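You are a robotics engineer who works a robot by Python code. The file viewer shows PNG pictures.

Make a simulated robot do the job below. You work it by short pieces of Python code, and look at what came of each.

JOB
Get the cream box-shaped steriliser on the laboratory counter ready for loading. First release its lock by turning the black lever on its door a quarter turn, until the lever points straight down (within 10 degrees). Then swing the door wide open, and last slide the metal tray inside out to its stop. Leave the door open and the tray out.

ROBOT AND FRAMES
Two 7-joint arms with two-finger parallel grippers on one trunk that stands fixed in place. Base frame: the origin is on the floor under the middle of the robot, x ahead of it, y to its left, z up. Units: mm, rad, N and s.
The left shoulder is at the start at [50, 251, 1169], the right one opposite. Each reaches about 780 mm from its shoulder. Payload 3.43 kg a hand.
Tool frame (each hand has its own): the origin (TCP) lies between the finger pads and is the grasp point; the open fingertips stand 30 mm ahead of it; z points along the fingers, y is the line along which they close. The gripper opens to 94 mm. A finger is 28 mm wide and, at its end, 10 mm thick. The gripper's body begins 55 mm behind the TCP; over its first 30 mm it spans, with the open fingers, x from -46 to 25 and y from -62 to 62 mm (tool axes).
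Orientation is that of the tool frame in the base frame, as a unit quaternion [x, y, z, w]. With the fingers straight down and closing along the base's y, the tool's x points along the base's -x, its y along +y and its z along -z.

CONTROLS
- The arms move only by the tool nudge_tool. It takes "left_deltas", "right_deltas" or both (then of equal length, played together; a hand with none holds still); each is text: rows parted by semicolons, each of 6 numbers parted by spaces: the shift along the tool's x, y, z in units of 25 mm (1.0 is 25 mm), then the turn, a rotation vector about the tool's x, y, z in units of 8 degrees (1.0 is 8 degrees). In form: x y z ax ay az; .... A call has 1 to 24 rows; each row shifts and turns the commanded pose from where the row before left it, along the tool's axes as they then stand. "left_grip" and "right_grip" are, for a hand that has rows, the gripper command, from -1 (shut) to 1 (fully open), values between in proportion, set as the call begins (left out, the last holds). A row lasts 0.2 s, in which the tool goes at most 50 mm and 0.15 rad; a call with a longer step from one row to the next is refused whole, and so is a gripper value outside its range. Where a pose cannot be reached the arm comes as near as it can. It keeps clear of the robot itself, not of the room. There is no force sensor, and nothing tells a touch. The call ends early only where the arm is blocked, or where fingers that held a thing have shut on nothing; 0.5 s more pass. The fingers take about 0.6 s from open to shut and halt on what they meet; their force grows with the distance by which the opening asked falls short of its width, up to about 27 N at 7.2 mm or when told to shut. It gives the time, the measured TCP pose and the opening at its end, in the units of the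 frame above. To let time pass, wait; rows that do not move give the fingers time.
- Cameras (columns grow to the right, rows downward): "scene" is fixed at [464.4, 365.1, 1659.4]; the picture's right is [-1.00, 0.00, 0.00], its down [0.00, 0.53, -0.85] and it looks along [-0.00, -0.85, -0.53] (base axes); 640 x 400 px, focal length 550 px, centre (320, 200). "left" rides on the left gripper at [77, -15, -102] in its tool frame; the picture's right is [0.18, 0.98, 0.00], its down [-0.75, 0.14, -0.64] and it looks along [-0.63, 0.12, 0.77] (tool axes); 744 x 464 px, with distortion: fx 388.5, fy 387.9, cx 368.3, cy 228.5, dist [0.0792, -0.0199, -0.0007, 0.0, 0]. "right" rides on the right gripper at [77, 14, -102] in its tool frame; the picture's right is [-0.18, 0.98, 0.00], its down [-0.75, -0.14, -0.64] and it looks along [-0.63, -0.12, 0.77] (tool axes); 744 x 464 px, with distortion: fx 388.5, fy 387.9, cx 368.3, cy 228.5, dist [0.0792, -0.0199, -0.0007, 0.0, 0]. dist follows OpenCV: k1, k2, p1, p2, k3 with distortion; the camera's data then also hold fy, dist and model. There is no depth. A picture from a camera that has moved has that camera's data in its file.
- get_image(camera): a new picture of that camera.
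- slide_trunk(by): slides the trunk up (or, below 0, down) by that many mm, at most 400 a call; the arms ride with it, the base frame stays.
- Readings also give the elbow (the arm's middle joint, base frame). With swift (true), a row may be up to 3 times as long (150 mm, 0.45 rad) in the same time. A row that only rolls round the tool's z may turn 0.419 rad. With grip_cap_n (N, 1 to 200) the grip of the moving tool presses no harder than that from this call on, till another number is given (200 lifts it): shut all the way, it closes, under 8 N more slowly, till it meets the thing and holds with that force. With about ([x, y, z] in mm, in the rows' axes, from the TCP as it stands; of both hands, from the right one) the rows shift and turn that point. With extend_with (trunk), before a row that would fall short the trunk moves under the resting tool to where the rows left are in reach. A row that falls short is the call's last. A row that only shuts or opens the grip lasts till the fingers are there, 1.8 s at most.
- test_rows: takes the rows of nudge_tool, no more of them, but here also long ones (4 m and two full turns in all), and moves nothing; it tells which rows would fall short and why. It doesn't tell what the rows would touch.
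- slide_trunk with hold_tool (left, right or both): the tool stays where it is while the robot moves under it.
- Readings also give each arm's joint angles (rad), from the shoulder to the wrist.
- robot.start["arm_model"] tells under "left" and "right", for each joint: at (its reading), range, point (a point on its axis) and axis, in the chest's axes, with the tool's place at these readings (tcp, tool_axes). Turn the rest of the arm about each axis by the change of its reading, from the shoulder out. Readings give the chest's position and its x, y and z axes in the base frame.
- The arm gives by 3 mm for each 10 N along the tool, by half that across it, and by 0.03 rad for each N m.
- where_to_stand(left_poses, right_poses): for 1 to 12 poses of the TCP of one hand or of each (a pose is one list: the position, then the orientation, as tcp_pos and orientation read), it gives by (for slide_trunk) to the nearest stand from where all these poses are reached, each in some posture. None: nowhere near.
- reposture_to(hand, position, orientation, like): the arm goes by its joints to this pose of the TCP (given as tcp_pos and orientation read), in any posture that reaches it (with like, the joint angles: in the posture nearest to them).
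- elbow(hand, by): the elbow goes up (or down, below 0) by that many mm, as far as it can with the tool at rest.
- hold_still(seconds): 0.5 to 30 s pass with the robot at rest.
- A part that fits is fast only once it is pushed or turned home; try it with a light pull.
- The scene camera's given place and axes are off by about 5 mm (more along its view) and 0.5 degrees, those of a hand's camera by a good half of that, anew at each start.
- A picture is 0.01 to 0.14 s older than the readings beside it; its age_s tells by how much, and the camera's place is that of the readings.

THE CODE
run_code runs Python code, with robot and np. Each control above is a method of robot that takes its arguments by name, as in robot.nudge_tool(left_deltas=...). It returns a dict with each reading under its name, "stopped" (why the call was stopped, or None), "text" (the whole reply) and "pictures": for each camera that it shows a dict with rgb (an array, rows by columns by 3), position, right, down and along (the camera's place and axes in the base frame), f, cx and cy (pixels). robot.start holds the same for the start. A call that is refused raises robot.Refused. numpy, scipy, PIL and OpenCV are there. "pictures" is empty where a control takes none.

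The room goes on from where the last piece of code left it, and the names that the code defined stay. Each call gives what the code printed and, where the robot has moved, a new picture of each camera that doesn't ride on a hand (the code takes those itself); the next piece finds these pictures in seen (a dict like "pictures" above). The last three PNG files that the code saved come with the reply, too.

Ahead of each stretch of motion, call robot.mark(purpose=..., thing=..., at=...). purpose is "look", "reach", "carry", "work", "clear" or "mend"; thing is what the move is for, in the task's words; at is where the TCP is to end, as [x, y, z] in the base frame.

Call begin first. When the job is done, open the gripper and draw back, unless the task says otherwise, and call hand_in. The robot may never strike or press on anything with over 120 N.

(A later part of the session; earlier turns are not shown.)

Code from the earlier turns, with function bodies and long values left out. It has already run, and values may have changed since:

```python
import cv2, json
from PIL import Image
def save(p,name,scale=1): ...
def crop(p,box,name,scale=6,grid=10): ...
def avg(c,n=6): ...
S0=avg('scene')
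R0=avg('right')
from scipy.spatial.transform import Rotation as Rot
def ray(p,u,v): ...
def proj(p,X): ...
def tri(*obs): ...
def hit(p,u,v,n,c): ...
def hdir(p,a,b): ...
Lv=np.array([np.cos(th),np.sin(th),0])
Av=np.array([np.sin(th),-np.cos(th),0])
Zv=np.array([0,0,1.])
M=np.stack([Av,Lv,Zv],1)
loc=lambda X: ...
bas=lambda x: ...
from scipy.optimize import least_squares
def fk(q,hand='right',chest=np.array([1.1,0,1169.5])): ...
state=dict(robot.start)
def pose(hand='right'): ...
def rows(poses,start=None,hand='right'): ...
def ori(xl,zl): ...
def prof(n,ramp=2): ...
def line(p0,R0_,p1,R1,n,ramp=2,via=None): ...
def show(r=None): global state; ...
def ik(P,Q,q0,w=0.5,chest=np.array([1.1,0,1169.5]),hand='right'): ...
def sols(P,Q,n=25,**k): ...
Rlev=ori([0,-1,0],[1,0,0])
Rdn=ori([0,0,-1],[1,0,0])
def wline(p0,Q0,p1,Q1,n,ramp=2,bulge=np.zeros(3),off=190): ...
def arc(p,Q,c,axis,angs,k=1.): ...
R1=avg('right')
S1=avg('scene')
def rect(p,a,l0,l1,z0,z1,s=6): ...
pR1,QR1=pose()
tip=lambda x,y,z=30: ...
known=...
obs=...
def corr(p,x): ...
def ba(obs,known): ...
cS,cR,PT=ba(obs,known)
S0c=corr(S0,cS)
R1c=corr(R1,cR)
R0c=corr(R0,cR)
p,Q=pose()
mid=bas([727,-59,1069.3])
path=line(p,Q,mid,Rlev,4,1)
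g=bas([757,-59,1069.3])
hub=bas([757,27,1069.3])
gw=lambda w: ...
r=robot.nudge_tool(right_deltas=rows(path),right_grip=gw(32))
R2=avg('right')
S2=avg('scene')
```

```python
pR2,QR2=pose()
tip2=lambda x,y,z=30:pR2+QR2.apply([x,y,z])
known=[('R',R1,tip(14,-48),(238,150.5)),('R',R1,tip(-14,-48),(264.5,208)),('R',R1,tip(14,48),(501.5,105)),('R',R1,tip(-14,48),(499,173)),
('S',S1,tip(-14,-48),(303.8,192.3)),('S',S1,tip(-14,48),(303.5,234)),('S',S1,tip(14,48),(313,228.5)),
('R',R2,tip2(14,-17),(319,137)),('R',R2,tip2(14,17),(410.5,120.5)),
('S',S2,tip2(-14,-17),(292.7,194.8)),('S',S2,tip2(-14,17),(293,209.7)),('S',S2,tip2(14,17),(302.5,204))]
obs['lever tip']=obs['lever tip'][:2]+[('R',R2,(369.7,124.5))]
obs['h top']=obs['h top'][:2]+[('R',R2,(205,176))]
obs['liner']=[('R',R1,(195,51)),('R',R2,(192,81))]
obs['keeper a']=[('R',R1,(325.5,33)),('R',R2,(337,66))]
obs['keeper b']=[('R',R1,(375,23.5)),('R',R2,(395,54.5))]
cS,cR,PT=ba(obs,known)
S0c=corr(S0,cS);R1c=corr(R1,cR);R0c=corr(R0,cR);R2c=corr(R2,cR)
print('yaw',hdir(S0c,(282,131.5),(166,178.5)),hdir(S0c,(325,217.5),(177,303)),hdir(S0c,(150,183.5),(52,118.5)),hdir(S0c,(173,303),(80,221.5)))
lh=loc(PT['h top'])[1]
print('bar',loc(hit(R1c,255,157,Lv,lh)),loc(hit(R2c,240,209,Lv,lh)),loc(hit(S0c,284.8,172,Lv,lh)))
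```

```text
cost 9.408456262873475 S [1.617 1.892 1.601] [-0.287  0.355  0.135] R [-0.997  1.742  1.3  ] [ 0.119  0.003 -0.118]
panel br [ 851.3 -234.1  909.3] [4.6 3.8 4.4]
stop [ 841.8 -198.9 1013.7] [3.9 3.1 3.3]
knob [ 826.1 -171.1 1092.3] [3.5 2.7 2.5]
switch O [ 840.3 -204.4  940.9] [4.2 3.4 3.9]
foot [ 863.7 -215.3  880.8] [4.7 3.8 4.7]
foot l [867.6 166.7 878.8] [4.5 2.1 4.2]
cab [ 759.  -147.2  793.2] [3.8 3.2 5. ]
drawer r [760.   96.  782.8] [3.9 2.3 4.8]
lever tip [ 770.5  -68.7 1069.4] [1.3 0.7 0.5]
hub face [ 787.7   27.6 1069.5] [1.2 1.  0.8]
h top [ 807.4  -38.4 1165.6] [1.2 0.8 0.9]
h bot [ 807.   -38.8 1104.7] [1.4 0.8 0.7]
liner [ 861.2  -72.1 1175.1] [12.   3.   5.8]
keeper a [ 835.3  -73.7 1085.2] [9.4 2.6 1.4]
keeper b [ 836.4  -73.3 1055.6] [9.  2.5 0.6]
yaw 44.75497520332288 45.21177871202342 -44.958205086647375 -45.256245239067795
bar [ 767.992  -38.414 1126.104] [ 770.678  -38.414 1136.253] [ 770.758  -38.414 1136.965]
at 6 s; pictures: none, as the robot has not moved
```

```python
p,Q=pose()
g=bas([759,-58,1069.4])
r=robot.nudge_tool(right_deltas=rows(line(p,Q,g,Rlev,3,1)));show(r)
Z='0 0 0 0 0 0'
assert r['stopped'] is None
r=robot.nudge_tool(right_deltas=Z,right_grip=-1);show(r)
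R3=avg('right');S3=avg('scene')
save(R3,'a.png',2);crop(S3,(235,135,355,250),'b.png',8)
```

```text
time_s: 7.4
left_tcp_pos: [340.8, -19.7, 1245.1]
left_orientation: [-0.001, 1.0, 0.0, 0.001]
left_width: 93.9
left_joint angles: [2.131, 0.054, -1.335, 1.379, -1.04, 1.899, -1.658]
left_elbow: [297.5, 249.0, 1333.2]
right_tcp_pos: [498.2, -573.8, 1071.1]
right_orientation: [0.271, -0.653, 0.653, -0.272]
right_width: 31.9
right_joint angles: [0.188, 1.232, -0.288, 1.876, -0.335, -1.164, -0.021]
right_elbow: [86.0, -528.6, 1068.8]
right joints allow a turn about the tool's z of: [5.061, -3.142]
trunk travel left (down, up): [-385.0, 47.0]
chest position: [-0.9, 0.1, 1169.7]
chest axes: [[1.0, 0.0, 0.0], [0.0, 1.0, 0.0], [0.0, 0.0, 1.0]]
local tcp [ 757.827  -56.103 1071.1  ] axes x,y,z [[-0.001, -1.0, -0.001], [0.001, 0.001, -1.0], [1.0, -0.001, 0.001]]
time_s: 8.1
left_tcp_pos: [340.9, -19.7, 1245.1]
left_orientation: [-0.001, 1.0, -0.001, 0.001]
left_width: 93.9
left_joint angles: [2.131, 0.054, -1.335, 1.377, -1.04, 1.899, -1.658]
left_elbow: [297.5, 249.0, 1333.2]
right_tcp_pos: [497.7, -573.5, 1070.6]
right_orientation: [0.272, -0.652, 0.653, -0.273]
right_width: 17.7
right_joint angles: [0.187, 1.234, -0.286, 1.874, -0.333, -1.161, -0.019]
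right_elbow: [86.3, -531.6, 1071.7]
right joints allow a turn about the tool's z of: [5.061, -3.142]
trunk travel left (down, up): [-385.0, 47.0]
chest position: [-0.9, 0.1, 1169.7]
chest axes: [[1.0, 0.0, 0.0], [0.0, 1.0, 0.0], [0.0, 0.0, 1.0]]
local tcp [ 757.261  -56.242 1070.6  ] axes x,y,z [[0.002, -1.0, -0.001], [0.002, 0.001, -1.0], [1.0, 0.002, 0.002]]
at 8 s; pictures: scene, a.png, b.png
```

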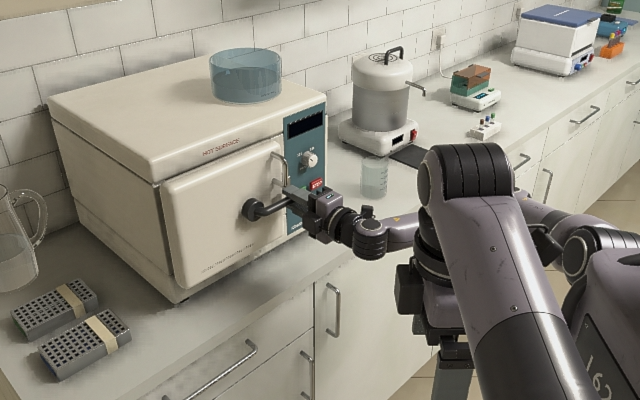

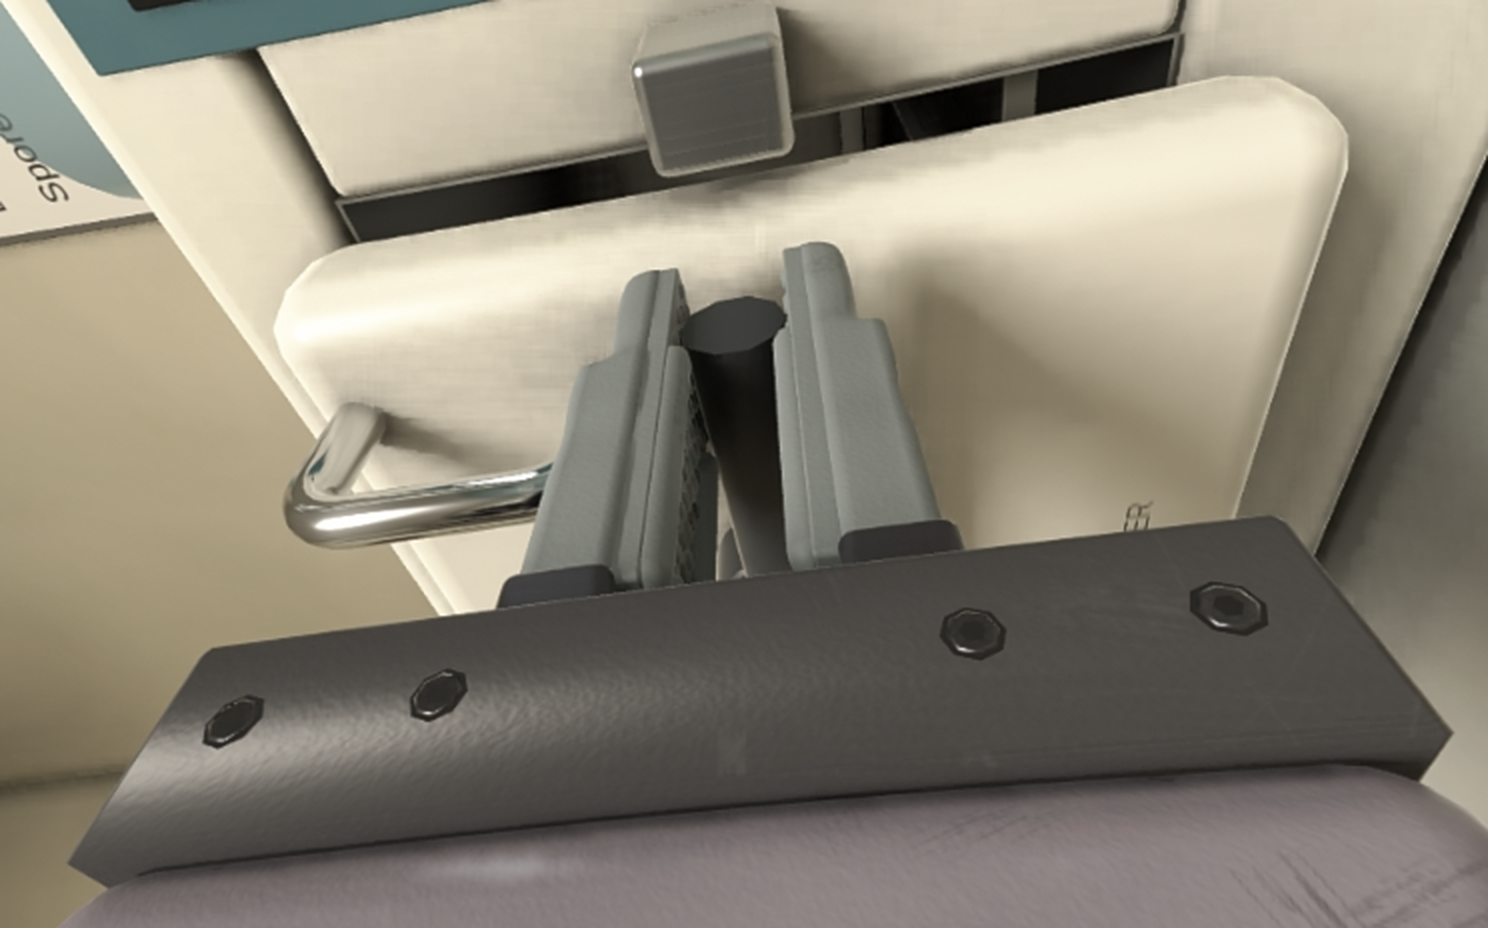

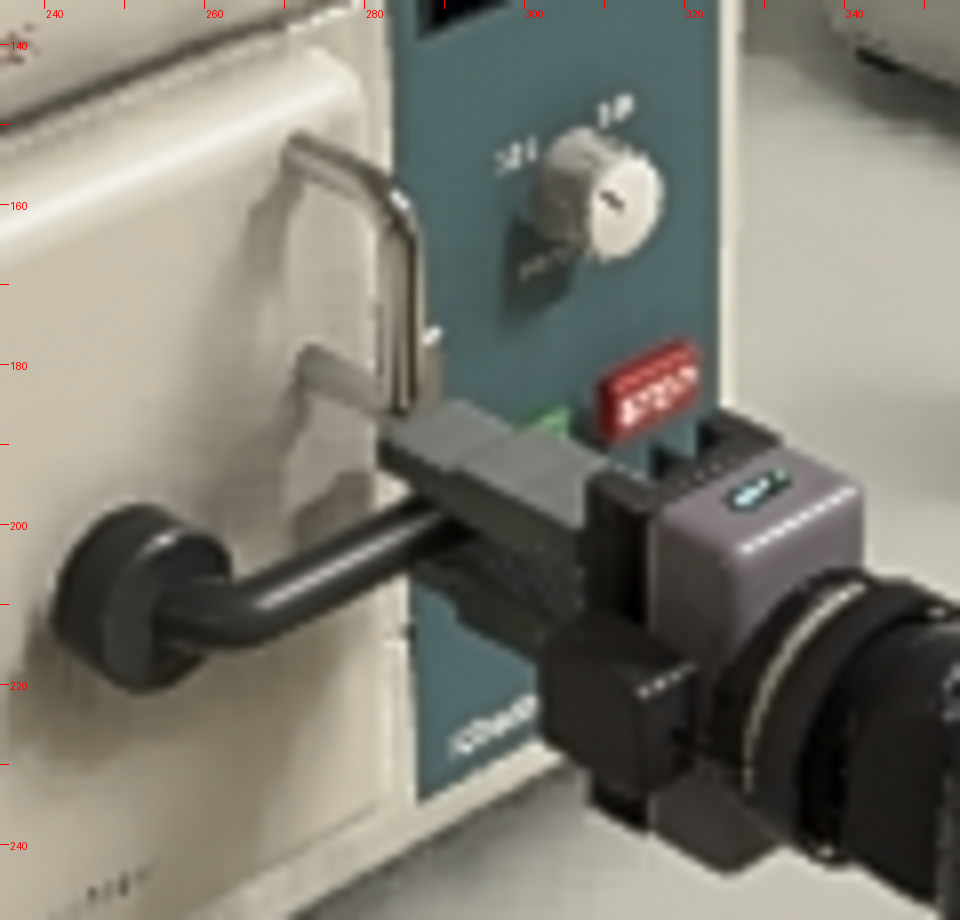

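```python
st=(bas([757.8,-57,1070.2]),Rlev);hub=bas([757.8,27.4,1069.8])
path=arc(*st,hub,Av,np.radians(90)*prof(14))
rs=rows(path,start=st);print(rows.mx,loc(path[-1][0]))
t=robot.test_rows(right_deltas=rs)['text'];print(t)
assert 'every row' in t
robot.mark(purpose='work',thing='black lever on the steriliser door',at=path[-1][0].round().tolist())
r=robot.nudge_tool(right_deltas=rs);show(r)
R4=avg('right');S4=avg('scene')
save(R4,'a.png',2);crop(S4,(150,120,370,320),'b.png',6)
```

```text
[np.float64(11.04017220032688), np.float64(0.13089969389957493)] [757.8  27.  985.4]
every row is in reach
time_s: 11.4
left_tcp_pos: [340.7, -19.5, 1245.2]
left_orientation: [-0.001, 1.0, -0.001, 0.001]
left_width: 93.9
left_joint angles: [2.133, 0.052, -1.335, 1.375, -1.04, 1.901, -1.658]
left_elbow: [301.4, 246.6, 1332.1]
right_tcp_pos: [557.2, -515.0, 985.3]
right_orientation: [0.266, 0.652, -0.272, 0.656]
right_width: 17.7
right_joint angles: [0.276, 0.531, -0.094, 1.606, -0.82, -0.908, 1.244]
right_elbow: [136.5, -401.3, 924.6]
right joints allow a turn about the tool's z of: [2.967, -4.887]
trunk travel left (down, up): [-385.0, 47.0]
chest position: [-0.3, 0.1, 1169.6]
chest axes: [[1.0, 0.0, 0.0002], [0.0, 1.0, -0.0002], [-0.0002, 0.0002, 1.0]]
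local tcp [758.259  27.193 985.3  ] axes x,y,z [[0.008, -0.006, -1.0], [-0.001, 1.0, -0.006], [1.0, 0.001, 0.008]]
at 11 s; pictures: scene, a.png, b.png
```

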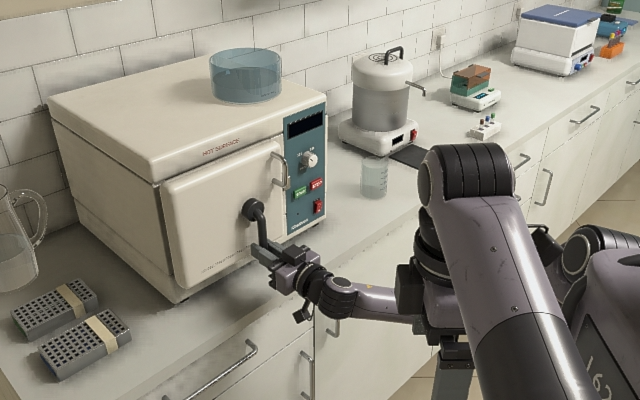

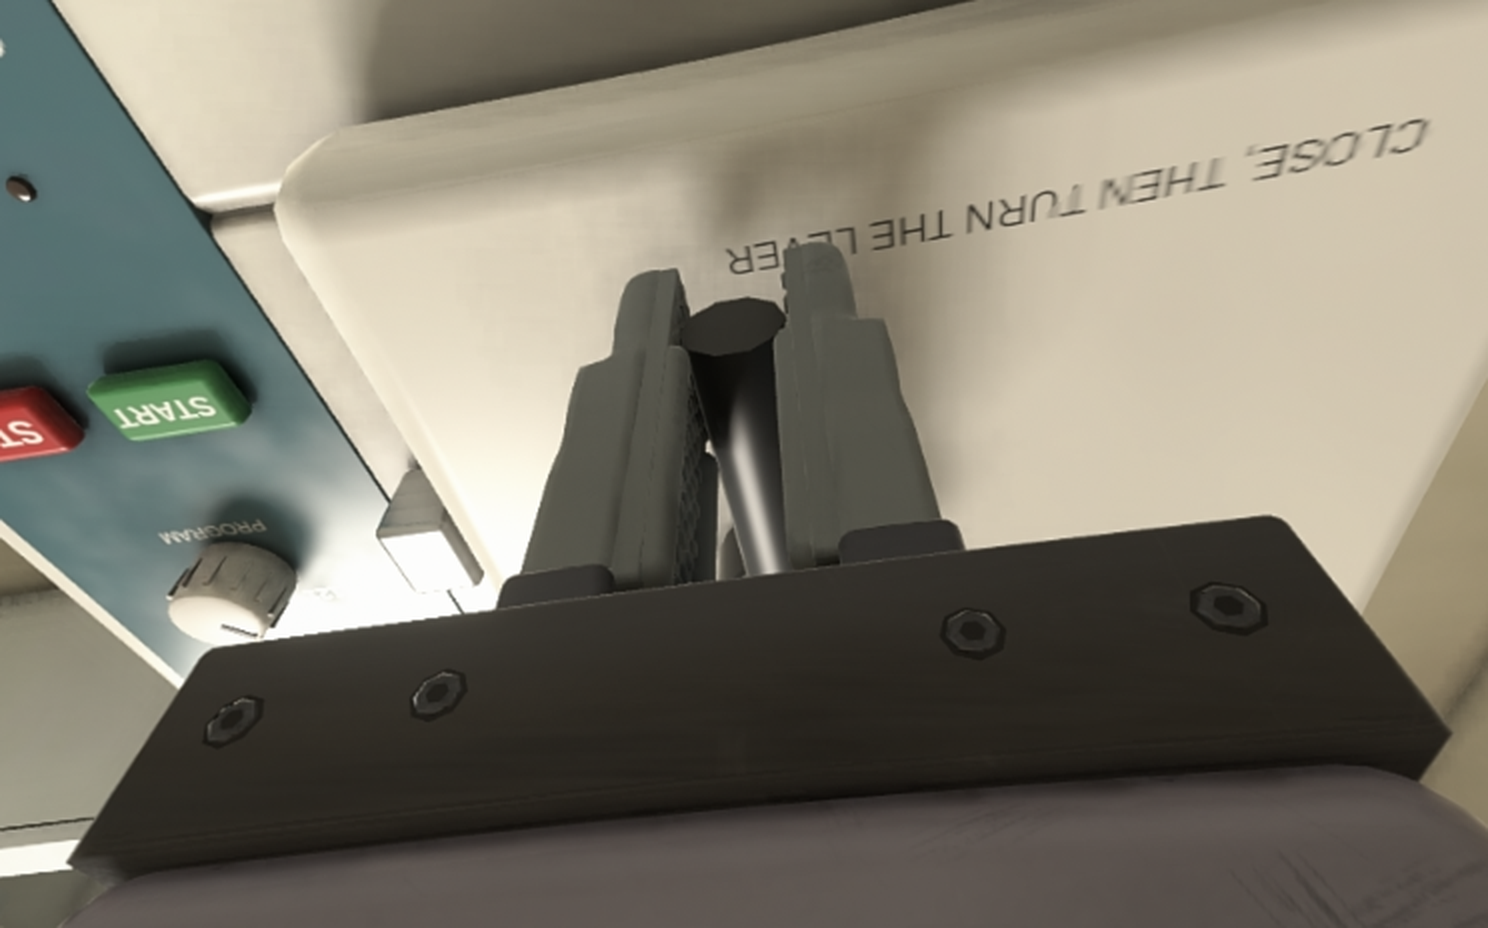

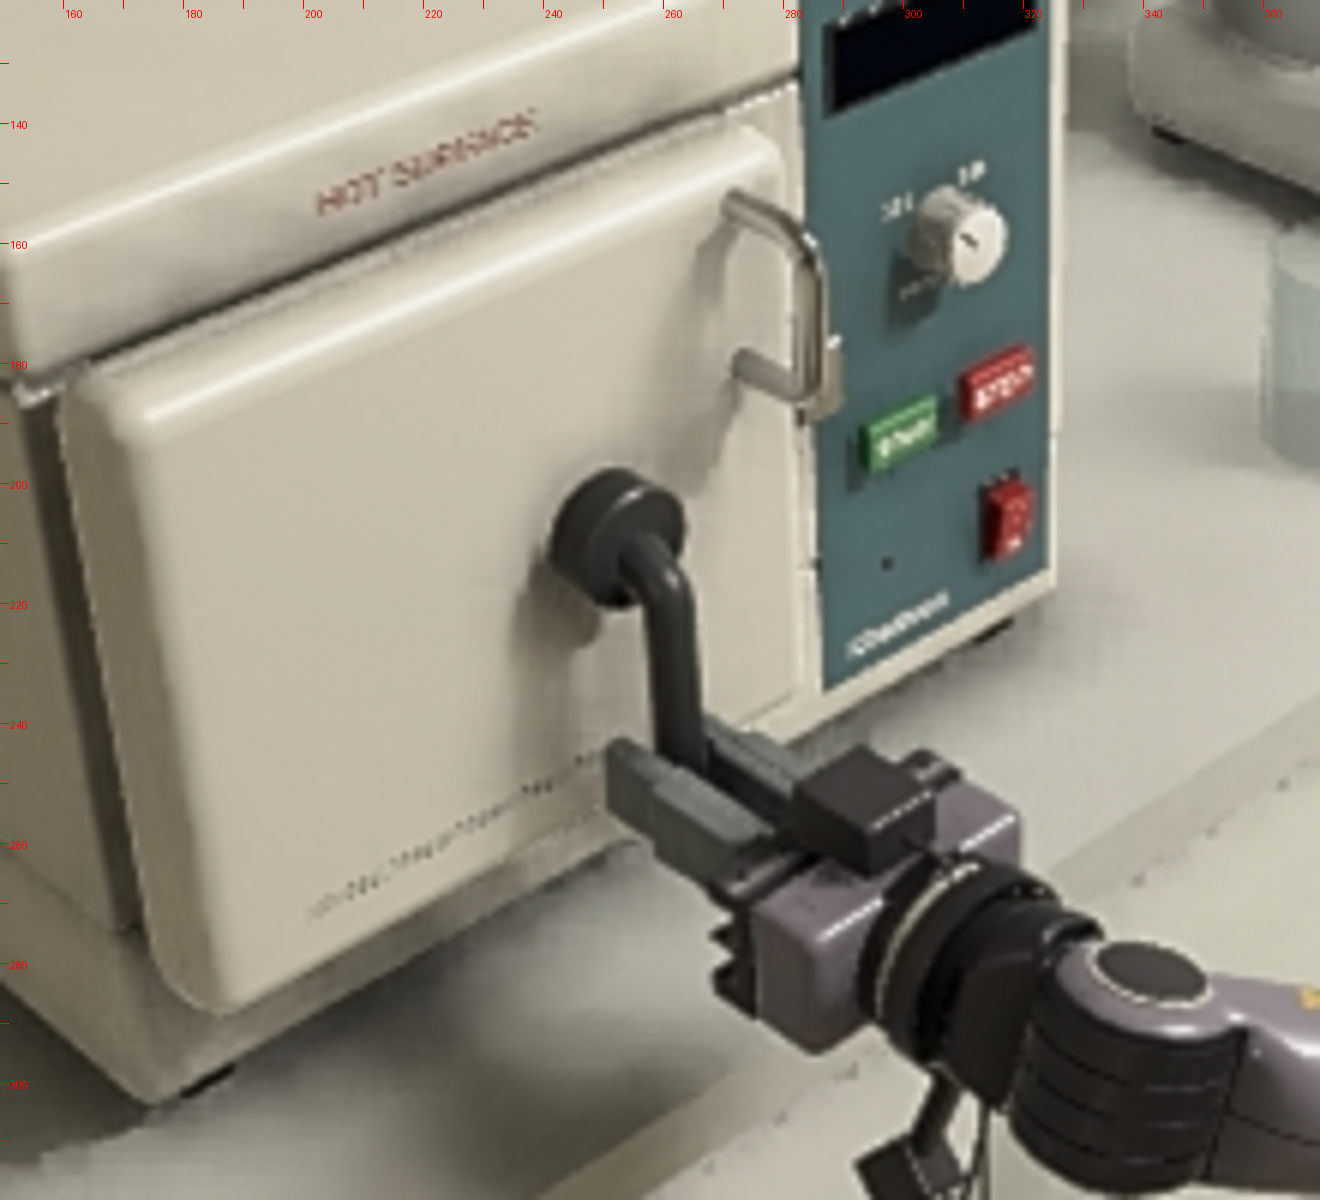

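```python
R3c=corr(R3,cR);R4c=corr(R4,cR)
def sil(p,box,r):
    lo=np.array(box[0])+r;hi=np.array(box[1])-r
    u=np.random.RandomState(0).randn(1500,3);u/=np.linalg.norm(u,axis=1)[:,None]
    pts=np.concatenate([np.array([x,y,z])+r*u for x in (lo[0],hi[0]) for y in (lo[1],hi[1]) for z in (lo[2],hi[2])])
    return cv2.convexHull(proj(p,bas(pts)).astype(np.float32))[:,0]
def raydist(p,uv,lo,hi):
    o,d=ray(p,*uv);X=loc(o+np.linspace(80,1400,5000)[:,None]*d);q=np.abs(X-(lo+hi)/2)-(hi-lo)/2
    return (np.linalg.norm(np.maximum(q,0),axis=1)+np.minimum(q.max(1),0)).min()
ed=[(S0c,(160.3,191)),(S0c,(166.5,230)),(S0c,(173.3,272)),(S0c,(185,288)),(S0c,(220,270)),(S0c,(278,237)),(S0c,(166,181.3)),(S0c,(176,283)),
(R1c,(205,66.5)),(R1c,(300,48.5)),(R1c,(420,23.5)),(R1c,(174,96)),(R1c,(180,80)),(R1c,(185,121)),(R1c,(583,30)),(R1c,(570,120)),
(R3c,(180,121)),(R3c,(590,43)),(R3c,(137.5,165)),(R3c,(674,70)),(R3c,(622,250)),(R3c,(640,39)),(R4c,(185,61)),(R4c,(480,1)),(R4c,(137.5,103)),(R4c,(240,283))]
def f(x):
    r=x[6];return [raydist(p,uv,x[:3]+r,x[3:6]-r)-r for p,uv in ed]+[(x[0]-807.2)*2]
s=least_squares(f,[807,-62,960,838,192,1180,10],diff_step=1e-4);print(s.x,s.fun.round(1))
DB=s.x
for k,uv in {'body l':(152,184.5),'body bl':(174,303),'gap bottom':(170,274)}.items(): print(k,loc(hit(S0c,*uv,Av,850)))
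im=Image.fromarray(S4['rgb'].astype(np.uint8)).crop((135,150,215,315)).resize((640,1320),Image.BICUBIC);im.save('a.png')
im=(np.clip(R3['rgb']/255,0,1)**0.5*255);crop(dict(rgb=im),(380,0,620,100),'b.png',6)
```

```text
[ 807.138  -69.872  948.493  845.622  195.245 1180.504   15.846] [-1.1  0.1  1.4 -1.9 -1.6 -1.9  0.3  0.7 -0.7 -0.5 -0.4  0.2 -0.6  0.   0.5  1.8  0.2  0.3 -0.1  1.2  2.3  0.3 -1.  -0.5  0.2  1.  -0.1]
body l [ 850.     198.664 1175.938]
body bl [850.    198.832 902.489]
gap bottom [850.    195.983 975.174]
at 11 s; pictures: a.png, b.png
```

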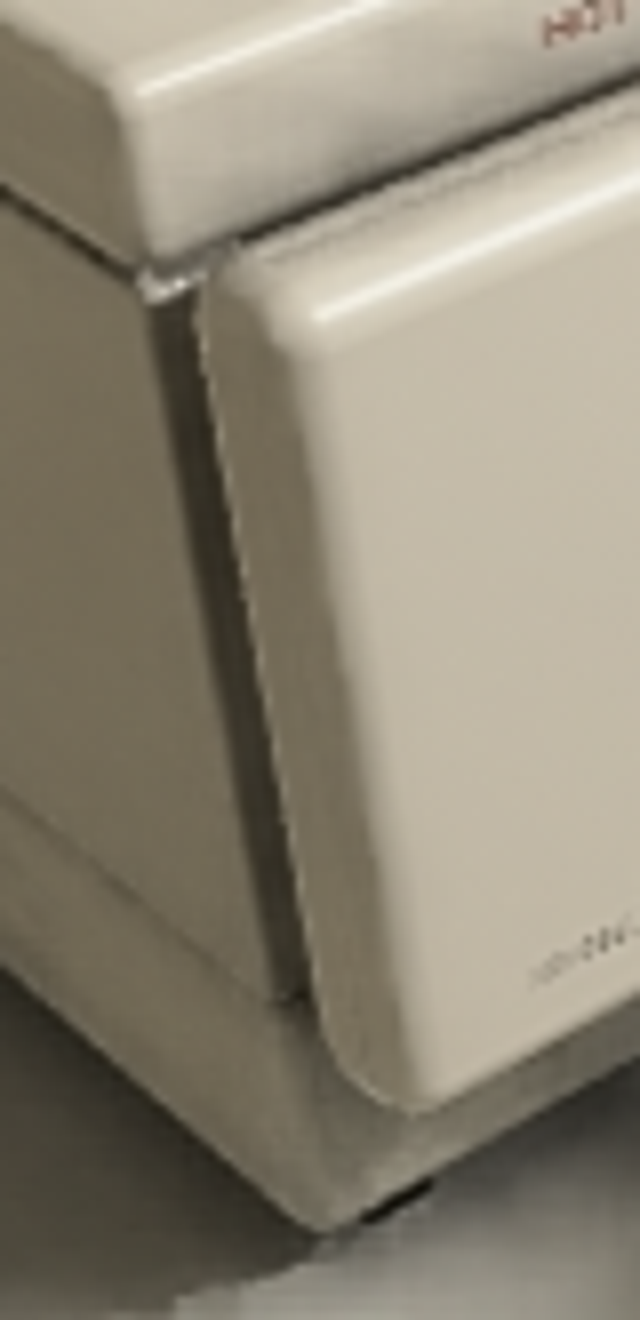

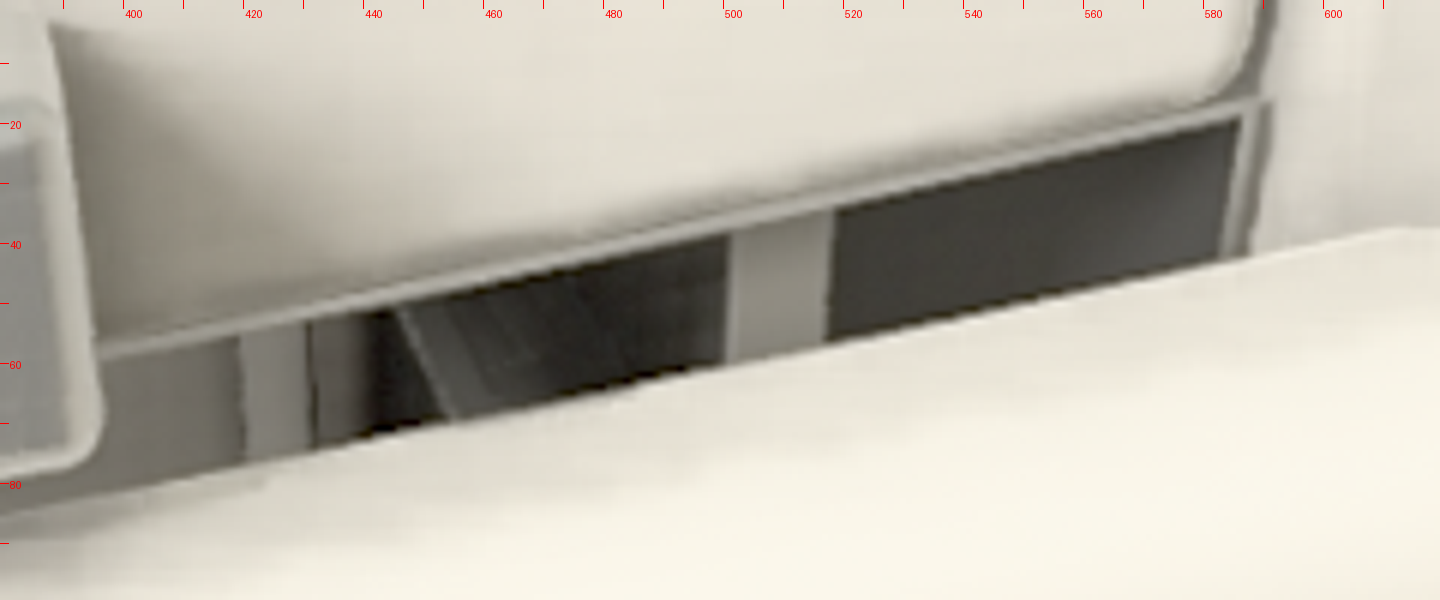

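```python
st=(bas([758,27.1,985.4]),Rdn)
wp=[(758,27.1,985.4),(744,27,988),(724,23,1003),(713,10,1036),(710,-9,1075),(712,-27,1110),(722,-37,1130),(738,-38.5,1135),(750,-38.5,1135),(757,-38.5,1135)]
path=[(bas(w),Rdn) for w in wp]
rs=rows(path,start=st);print(rows.mx)
def door_pose(thd,hinge,psi,bar0=np.array([769.5,-38.5,1135.]),off=12.5):
    h=np.array([hinge[0],hinge[1],bar0[2]])
    b=h+Rot.from_rotvec([0,0,-np.radians(thd)]).apply(bar0-h)
    Q=Rot.from_rotvec([0,0,-np.radians(psi)])*Rdn
    return bas(b)-Q.apply([0,0,off]),Q
t=robot.test_rows(right_deltas=rs)['text'];print(t)
for pm in (15,25,35):
    print(pm,robot.test_rows(right_deltas=rows(path+[door_pose(a,(828,193),min(pm,a*0.45)) for a in range(10,121,10)],start=st))['text'])
assert 'every row' in t
robot.mark(purpose='reach',thing='handle of the steriliser door',at=path[-1][0].round().tolist())
r=robot.nudge_tool(right_deltas=rs,right_grip=gw(44));show(r)
R5=avg('right');S5=avg('scene')
save(R5,'a.png',2);crop(S5,(150,120,370,320),'b.png',6)
```

```text
[np.float64(43.485629810317796), 0]
every row is in reach
15 right hand would fall short: row 22 (row 22: the arm is stretched; short by 24.0 mm and 0.0 rad; no clear posture reaches the last pose from here; it does with the tool turned by [0.0, 0.0, 0.524] rad about the base axes; with extend_with the robot looks for a place from which the rows are in reach)
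25 right hand would fall short: row 21, 22 (row 21: the arm is stretched; short by 21.0 mm and 0.0 rad; no clear posture reaches the last pose from here; with extend_with the robot looks for a place from which the rows are in reach)
35 right hand would fall short: row 20, 21, 22 (row 20: the arm would meet the robot's body; short by 18.0 mm and 0.0 rad; no clear posture reaches the last pose from here; with extend_with the robot looks for a place from which the rows are in reach)
time_s: 14.1
left_tcp_pos: [340.9, -19.7, 1245.1]
left_orientation: [-0.001, 1.0, 0.0, 0.001]
left_width: 93.9
left_joint angles: [2.133, 0.054, -1.335, 1.377, -1.04, 1.899, -1.658]
left_elbow: [301.4, 246.6, 1332.1]
right_tcp_pos: [509.7, -562.0, 1133.9]
right_orientation: [0.269, 0.656, -0.271, 0.651]
right_width: 43.5
right_joint angles: [0.323, 0.782, 0.099, 1.906, -0.305, -1.108, 0.855]
right_elbow: [135.9, -461.9, 981.4]
right joints allow a turn about the tool's z of: [3.491, -4.538]
trunk travel left (down, up): [-385.0, 47.0]
chest position: [0.0, -0.1, 1169.9]
chest axes: [[1.0, 0.0, -0.0001], [0.0, 1.0, 0.0], [0.0001, 0.0, 1.0]]
local tcp [ 757.673  -39.627 1133.9  ] axes x,y,z [[-0.005, -0.005, -1.0], [0.002, 1.0, -0.005], [1.0, -0.002, -0.005]]
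at 14 s; pictures: scene, a.png, b.png
```

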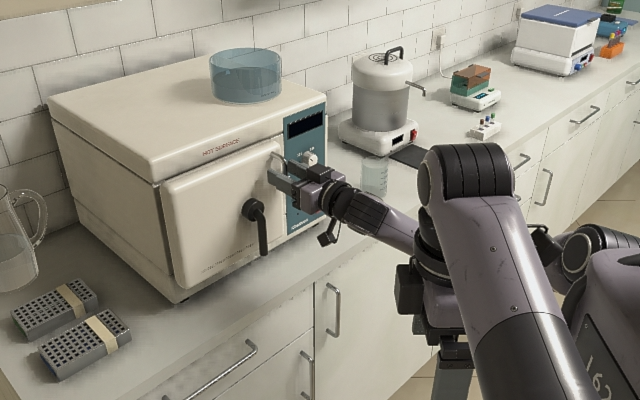

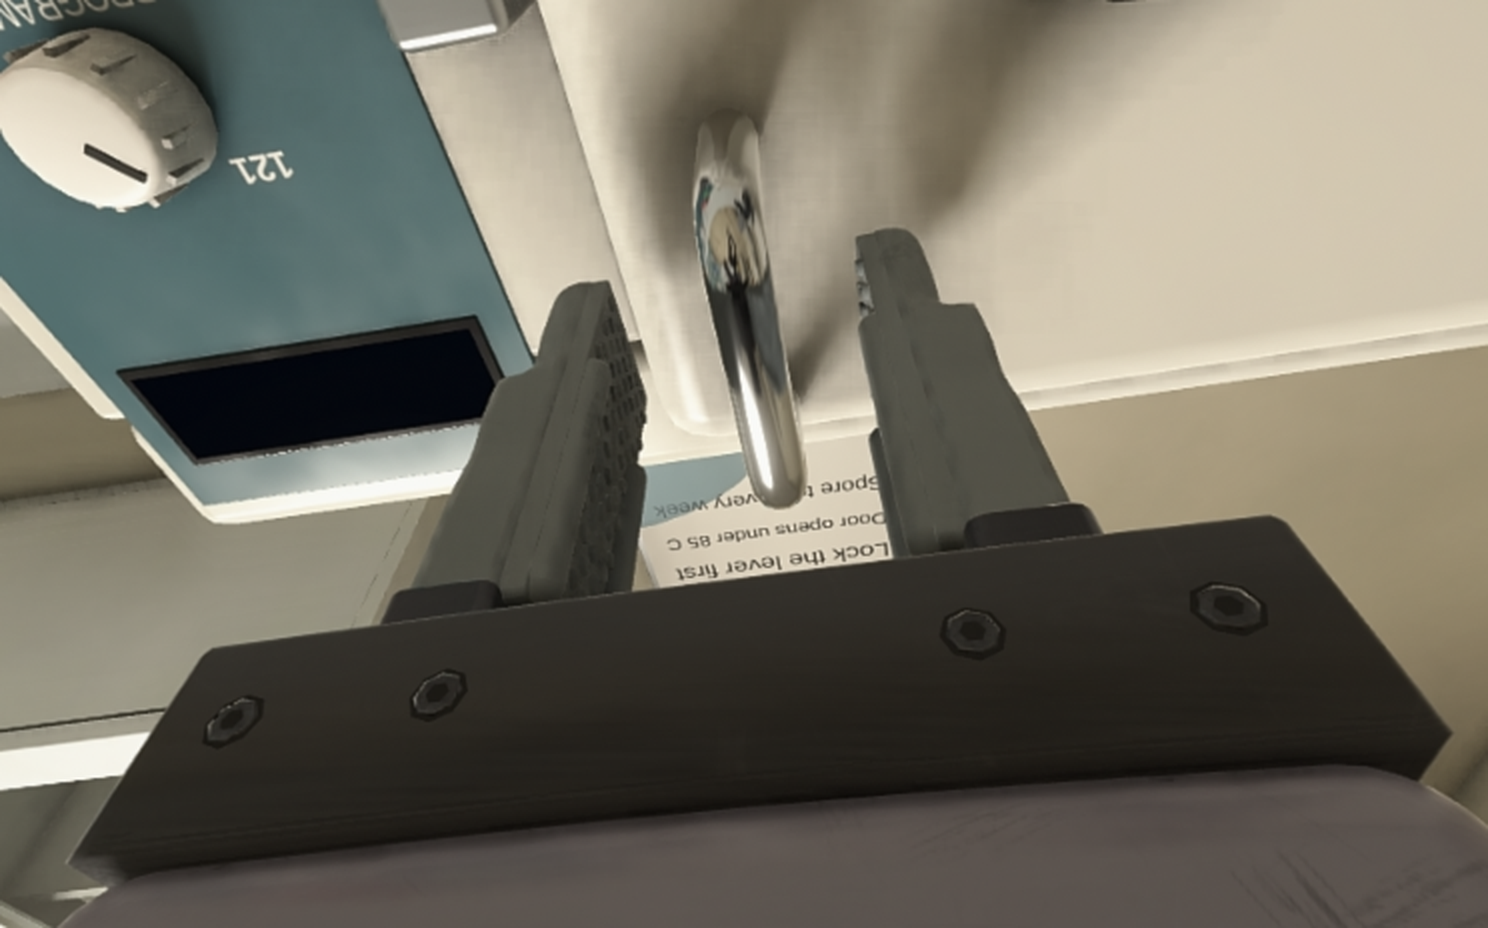

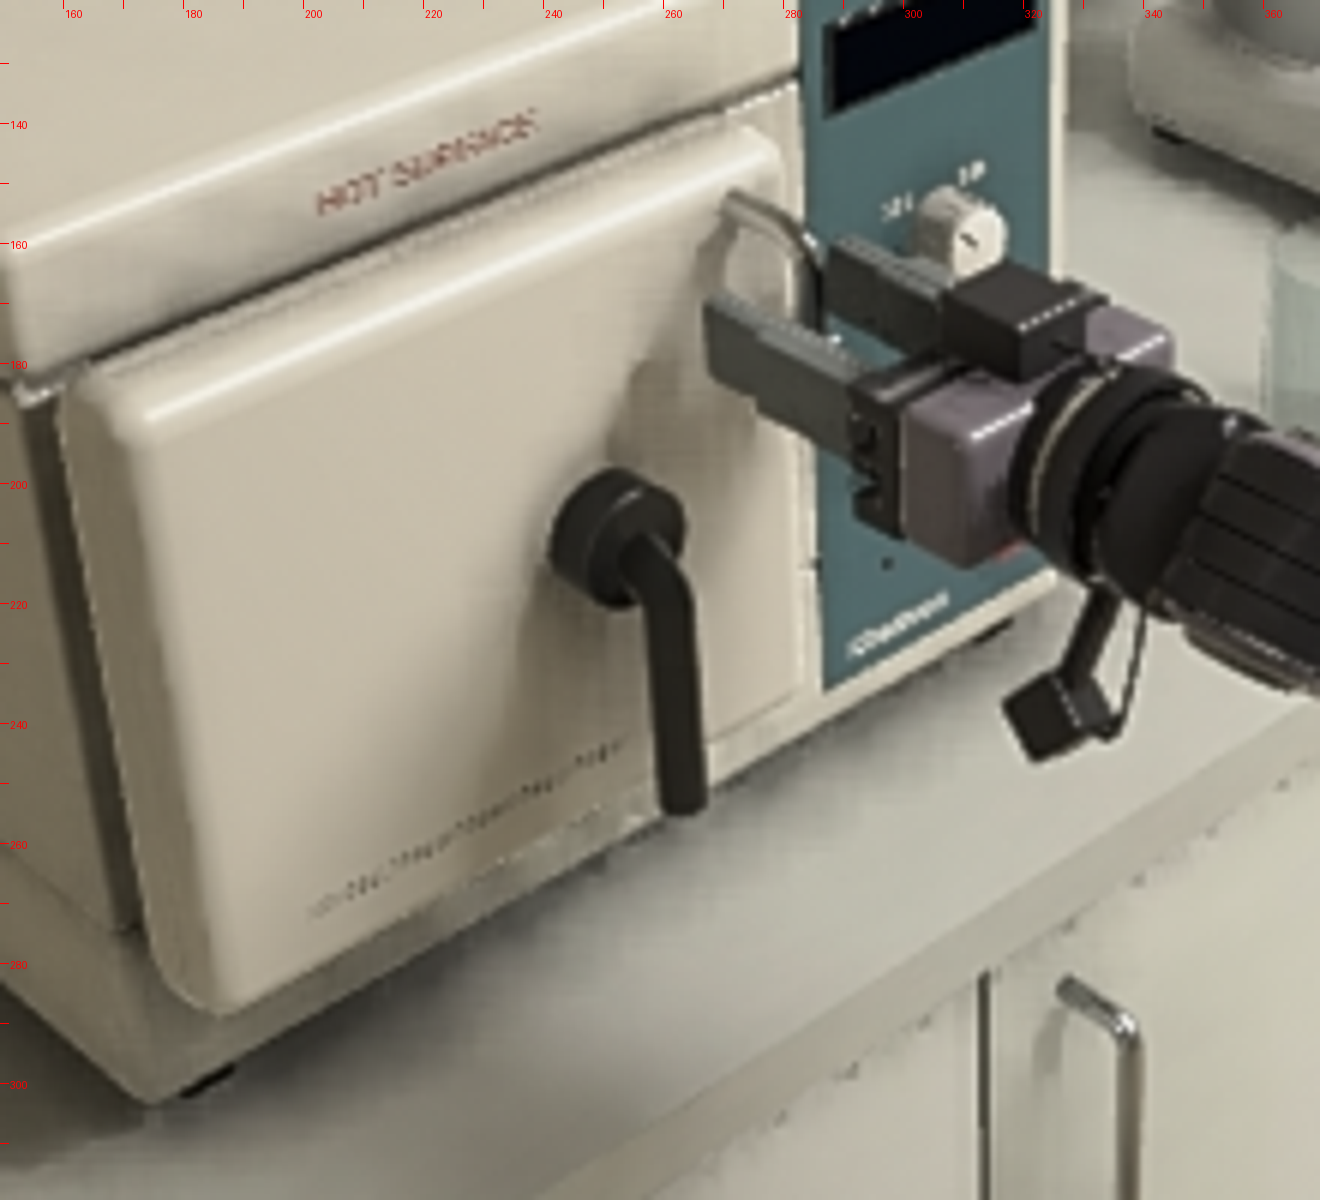

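```python
print('lever tip',loc(hit(S0c,263.4,253.3,Av,770)))
r=robot.nudge_tool(right_deltas=Z,right_grip=-1,grip_cap_n=20);state.update({k:v for k,v in r.items() if k!='pictures'});show();print(r['right_width'],r['stopped'])
R6=avg('right',3);S6=avg('scene');p6=pose()
assert 7<r['right_width']<16
H=(828,193)
st=door_pose(0,H,0)
path=[door_pose(a,H,a*0.45) for a in 25*prof(9)]
rs=rows(path,start=st);print(rows.mx,loc(path[-1][0]))
robot.mark(purpose='work',thing='steriliser door',at=path[-1][0].round().tolist())
r=robot.nudge_tool(right_deltas=rs);show(r)
cmd=path[-1]
R7=avg('right');S7=avg('scene');p7=pose()
save(R6,'c.png',2);save(R7,'a.png',2);crop(S7,(140,120,360,320),'b.png',6)
```

```text
lever tip [770.     28.345 975.783]
local tcp [ 758.247  -37.225 1133.7  ] axes x,y,z [[-0.004, -0.002, -1.0], [-0.005, 1.0, -0.002], [1.0, 0.005, -0.004]]
10.9 None
[np.float64(15.032781314770764), np.float64(0.028049934407051974)] [ 664.885   10.352 1135.   ]
time_s: 18.7
left_tcp_pos: [340.6, -19.8, 1245.8]
left_orientation: [-0.001, 1.0, 0.0, 0.001]
left_width: 93.9
left_joint angles: [2.135, 0.052, -1.335, 1.374, -1.04, 1.901, -1.658]
left_elbow: [297.2, 247.3, 1332.7]
right_tcp_pos: [472.7, -464.1, 1134.9]
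right_orientation: [0.339, 0.621, -0.336, 0.622]
right_width: 10.9
right_joint angles: [0.442, 0.565, -0.164, 2.094, -0.714, -1.557, 0.829]
right_elbow: [174.1, -407.2, 945.4]
right joints allow a turn about the tool's z of: [2.618, -4.538]
trunk travel left (down, up): [-385.0, 47.0]
chest position: [-0.8, -1.1, 1168.7]
chest axes: [[1.0, 0.0, 0.0015], [0.0, 1.0, 0.0007], [-0.0015, -0.0007, 1.0]]
local tcp [ 662.435    3.769 1134.9  ] axes x,y,z [[0.0, 0.004, -1.0], [0.211, 0.977, 0.004], [0.977, -0.211, -0.001]]
at 19 s; pictures: scene, c.png, a.png, b.png
```

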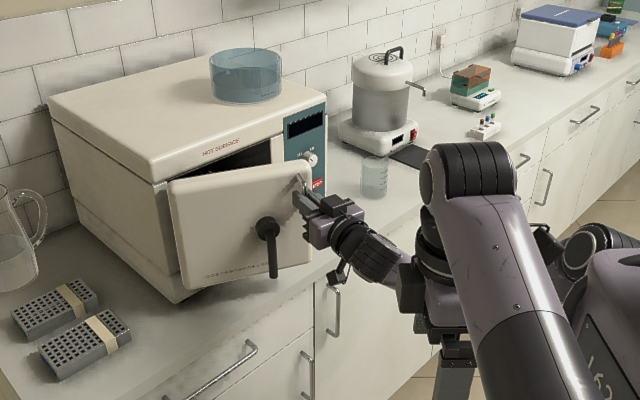

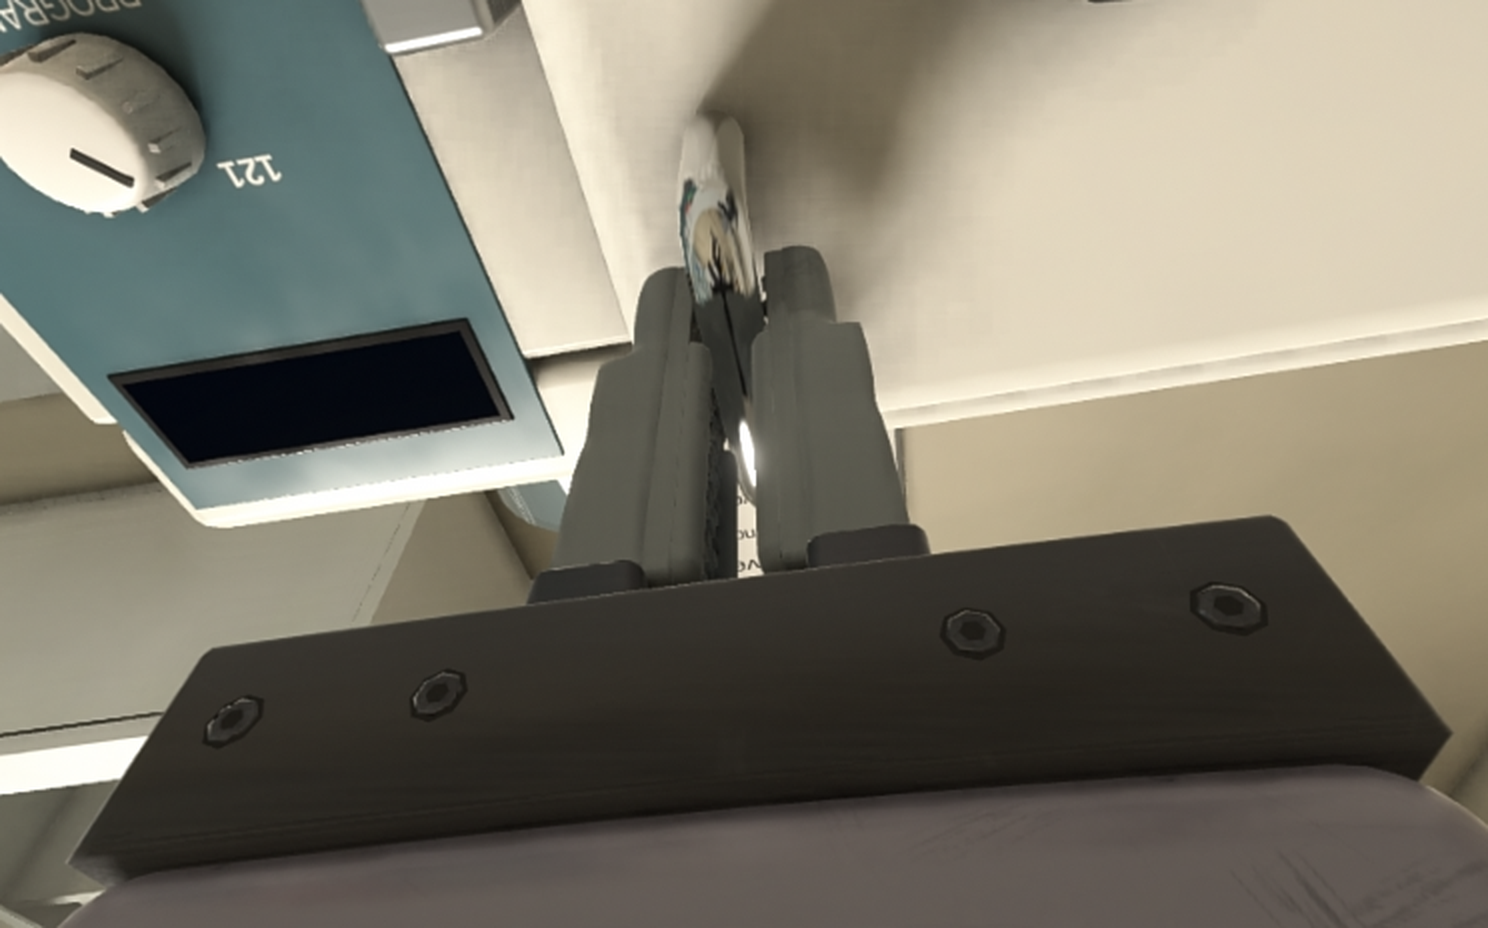

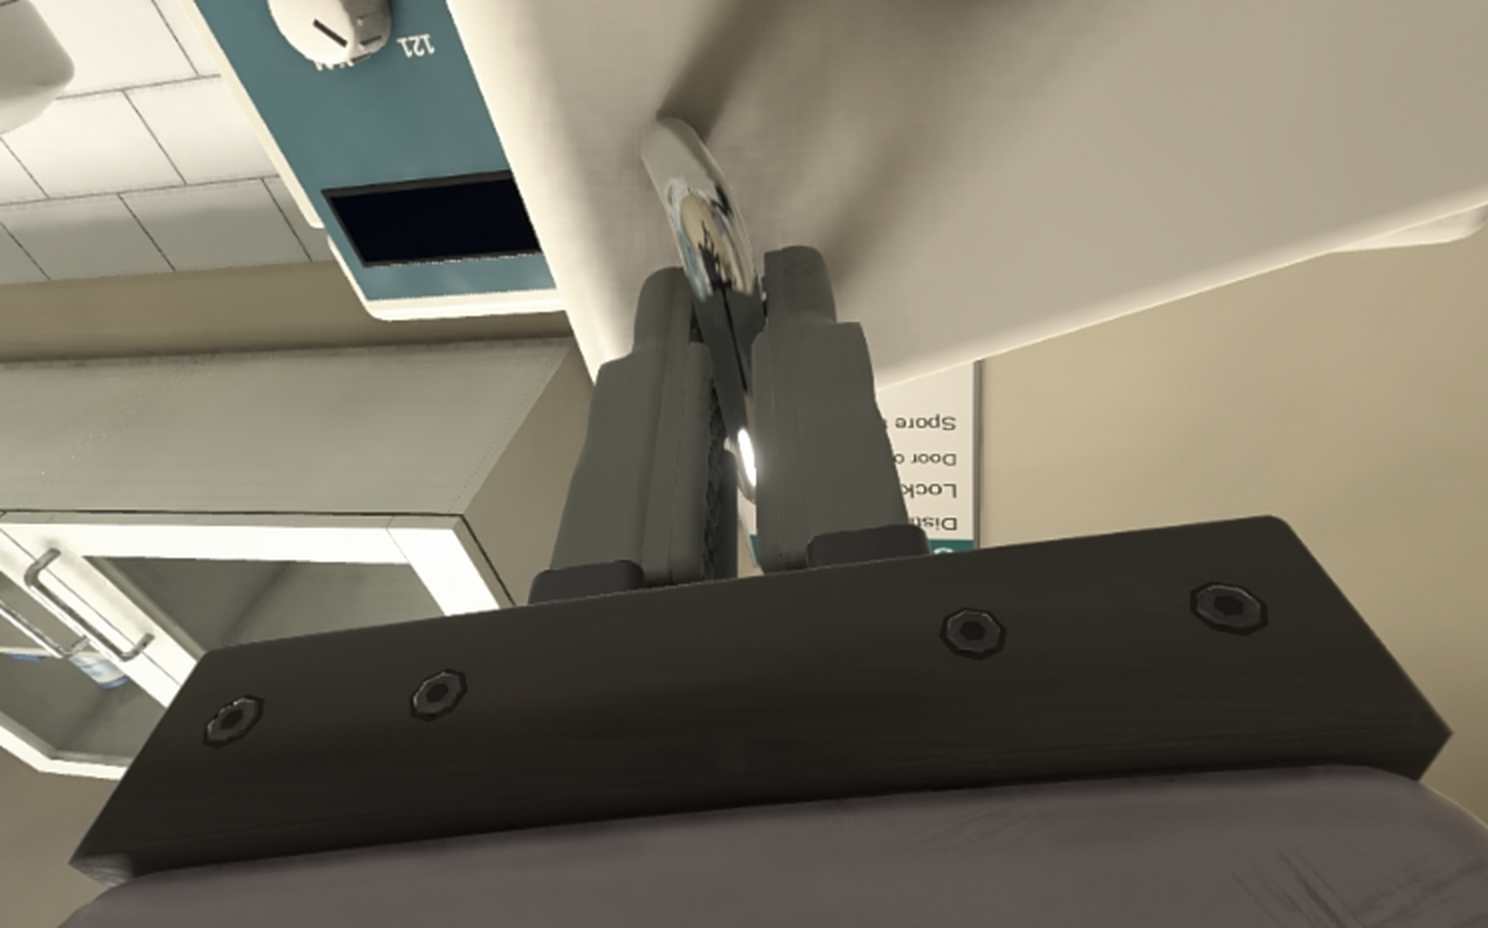

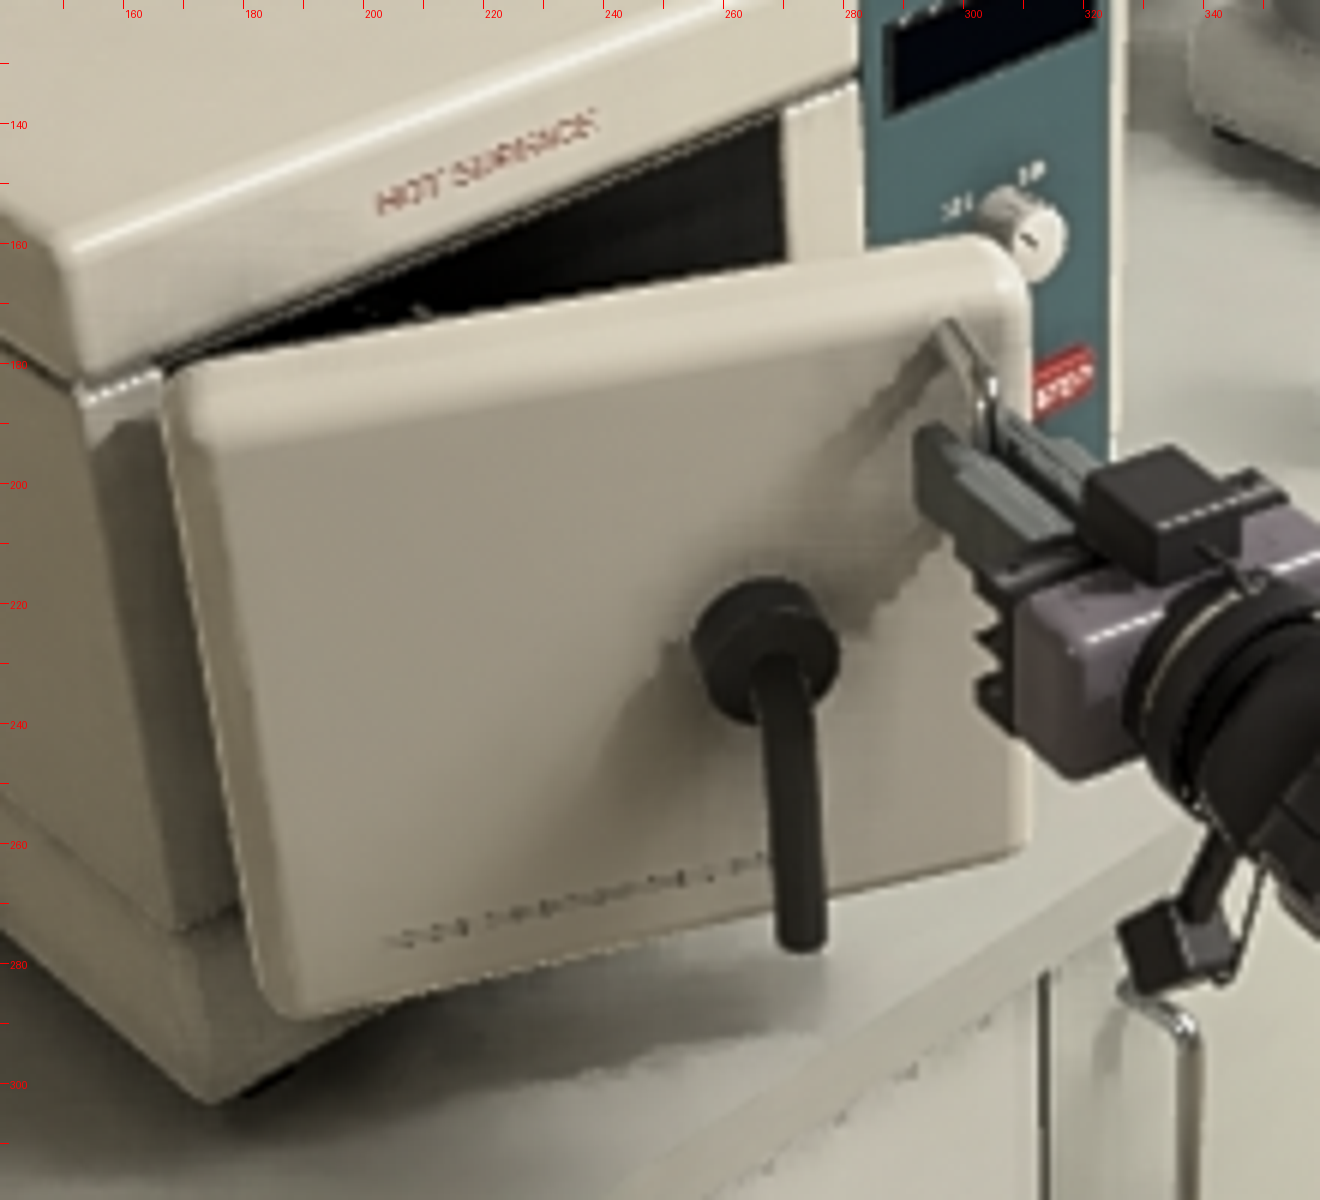

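```python
print('angles',[45.2-hdir(S0c,a,b) for a,b in [((295,158.5),(175,179.3)),((305,262.3),(193,289.2)),((267,262.3),(204,276.7))]], 'closed',45.2-hdir(S0c,(253.5,243.5),(201,272)))
def barpos(pq,off=11.5): return loc(pq[0]+pq[1].apply([0,0,off]))
b0=barpos(p6);b1=barpos(p7);print(b0,b1)
def hinge_from(b0,b1,deg):
    c,s_=np.cos(np.radians(-deg)),np.sin(np.radians(-deg));Rm=np.array([[c,-s_],[s_,c]])
    return np.linalg.solve(np.eye(2)-Rm,b1[:2]-Rm@b0[:2])
t0=loc(hit(S0c,263.4,253.3,Zv,975));t1=loc(hit(S0c,273,276.2,Zv,975))
h0=loc(hit(S0c,255.2,211,Zv,1069.5));h1=loc(hit(S0c,268.3,230.3,Zv,1069.5))
for d in (25,25.5,26,26.5): print(d,hinge_from(b0,b1,d),hinge_from(t0,t1,d),hinge_from(h0,h1,d))
R7c=corr(R7,cR);R6c=corr(R6,cR)
def hdir2(p,a,b,z): 
    A=hit(p,*a,Zv,z);B=hit(p,*b,Zv,z);d=B-A;return 45.2-np.degrees(np.arctan2(d[1],d[0]))
print(hdir2(R7c,(440,194),(660,127),1178),hdir2(R6c,(455,214),(743,170),1220))
# has the body moved?
d=np.abs(S7['rgb']-S0['rgb']).mean(2);Image.fromarray((d*5).clip(0,255).astype(np.uint8)).resize((1280,800)).save('a.png')
```

```text
angles [np.float64(25.055008248762082), np.float64(24.616829915973053), np.float64(25.150712774878016)] closed 0.724870246939517
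[ 769.746  -37.171 1133.655] [ 673.675    1.337 1134.891]
25 [808.561 198.759] [814.207 197.197] [811.33  192.623]
25.5 [806.802 194.371] [812.644 194.111] [810.169 189.536]
26 [805.11  190.149] [811.14  191.142] [809.052 186.565]
26.5 [803.481 186.084] [809.692 188.283] [807.976 183.705]
25.981924892777002 0.679792983903944
at 19 s; pictures: a.png
```

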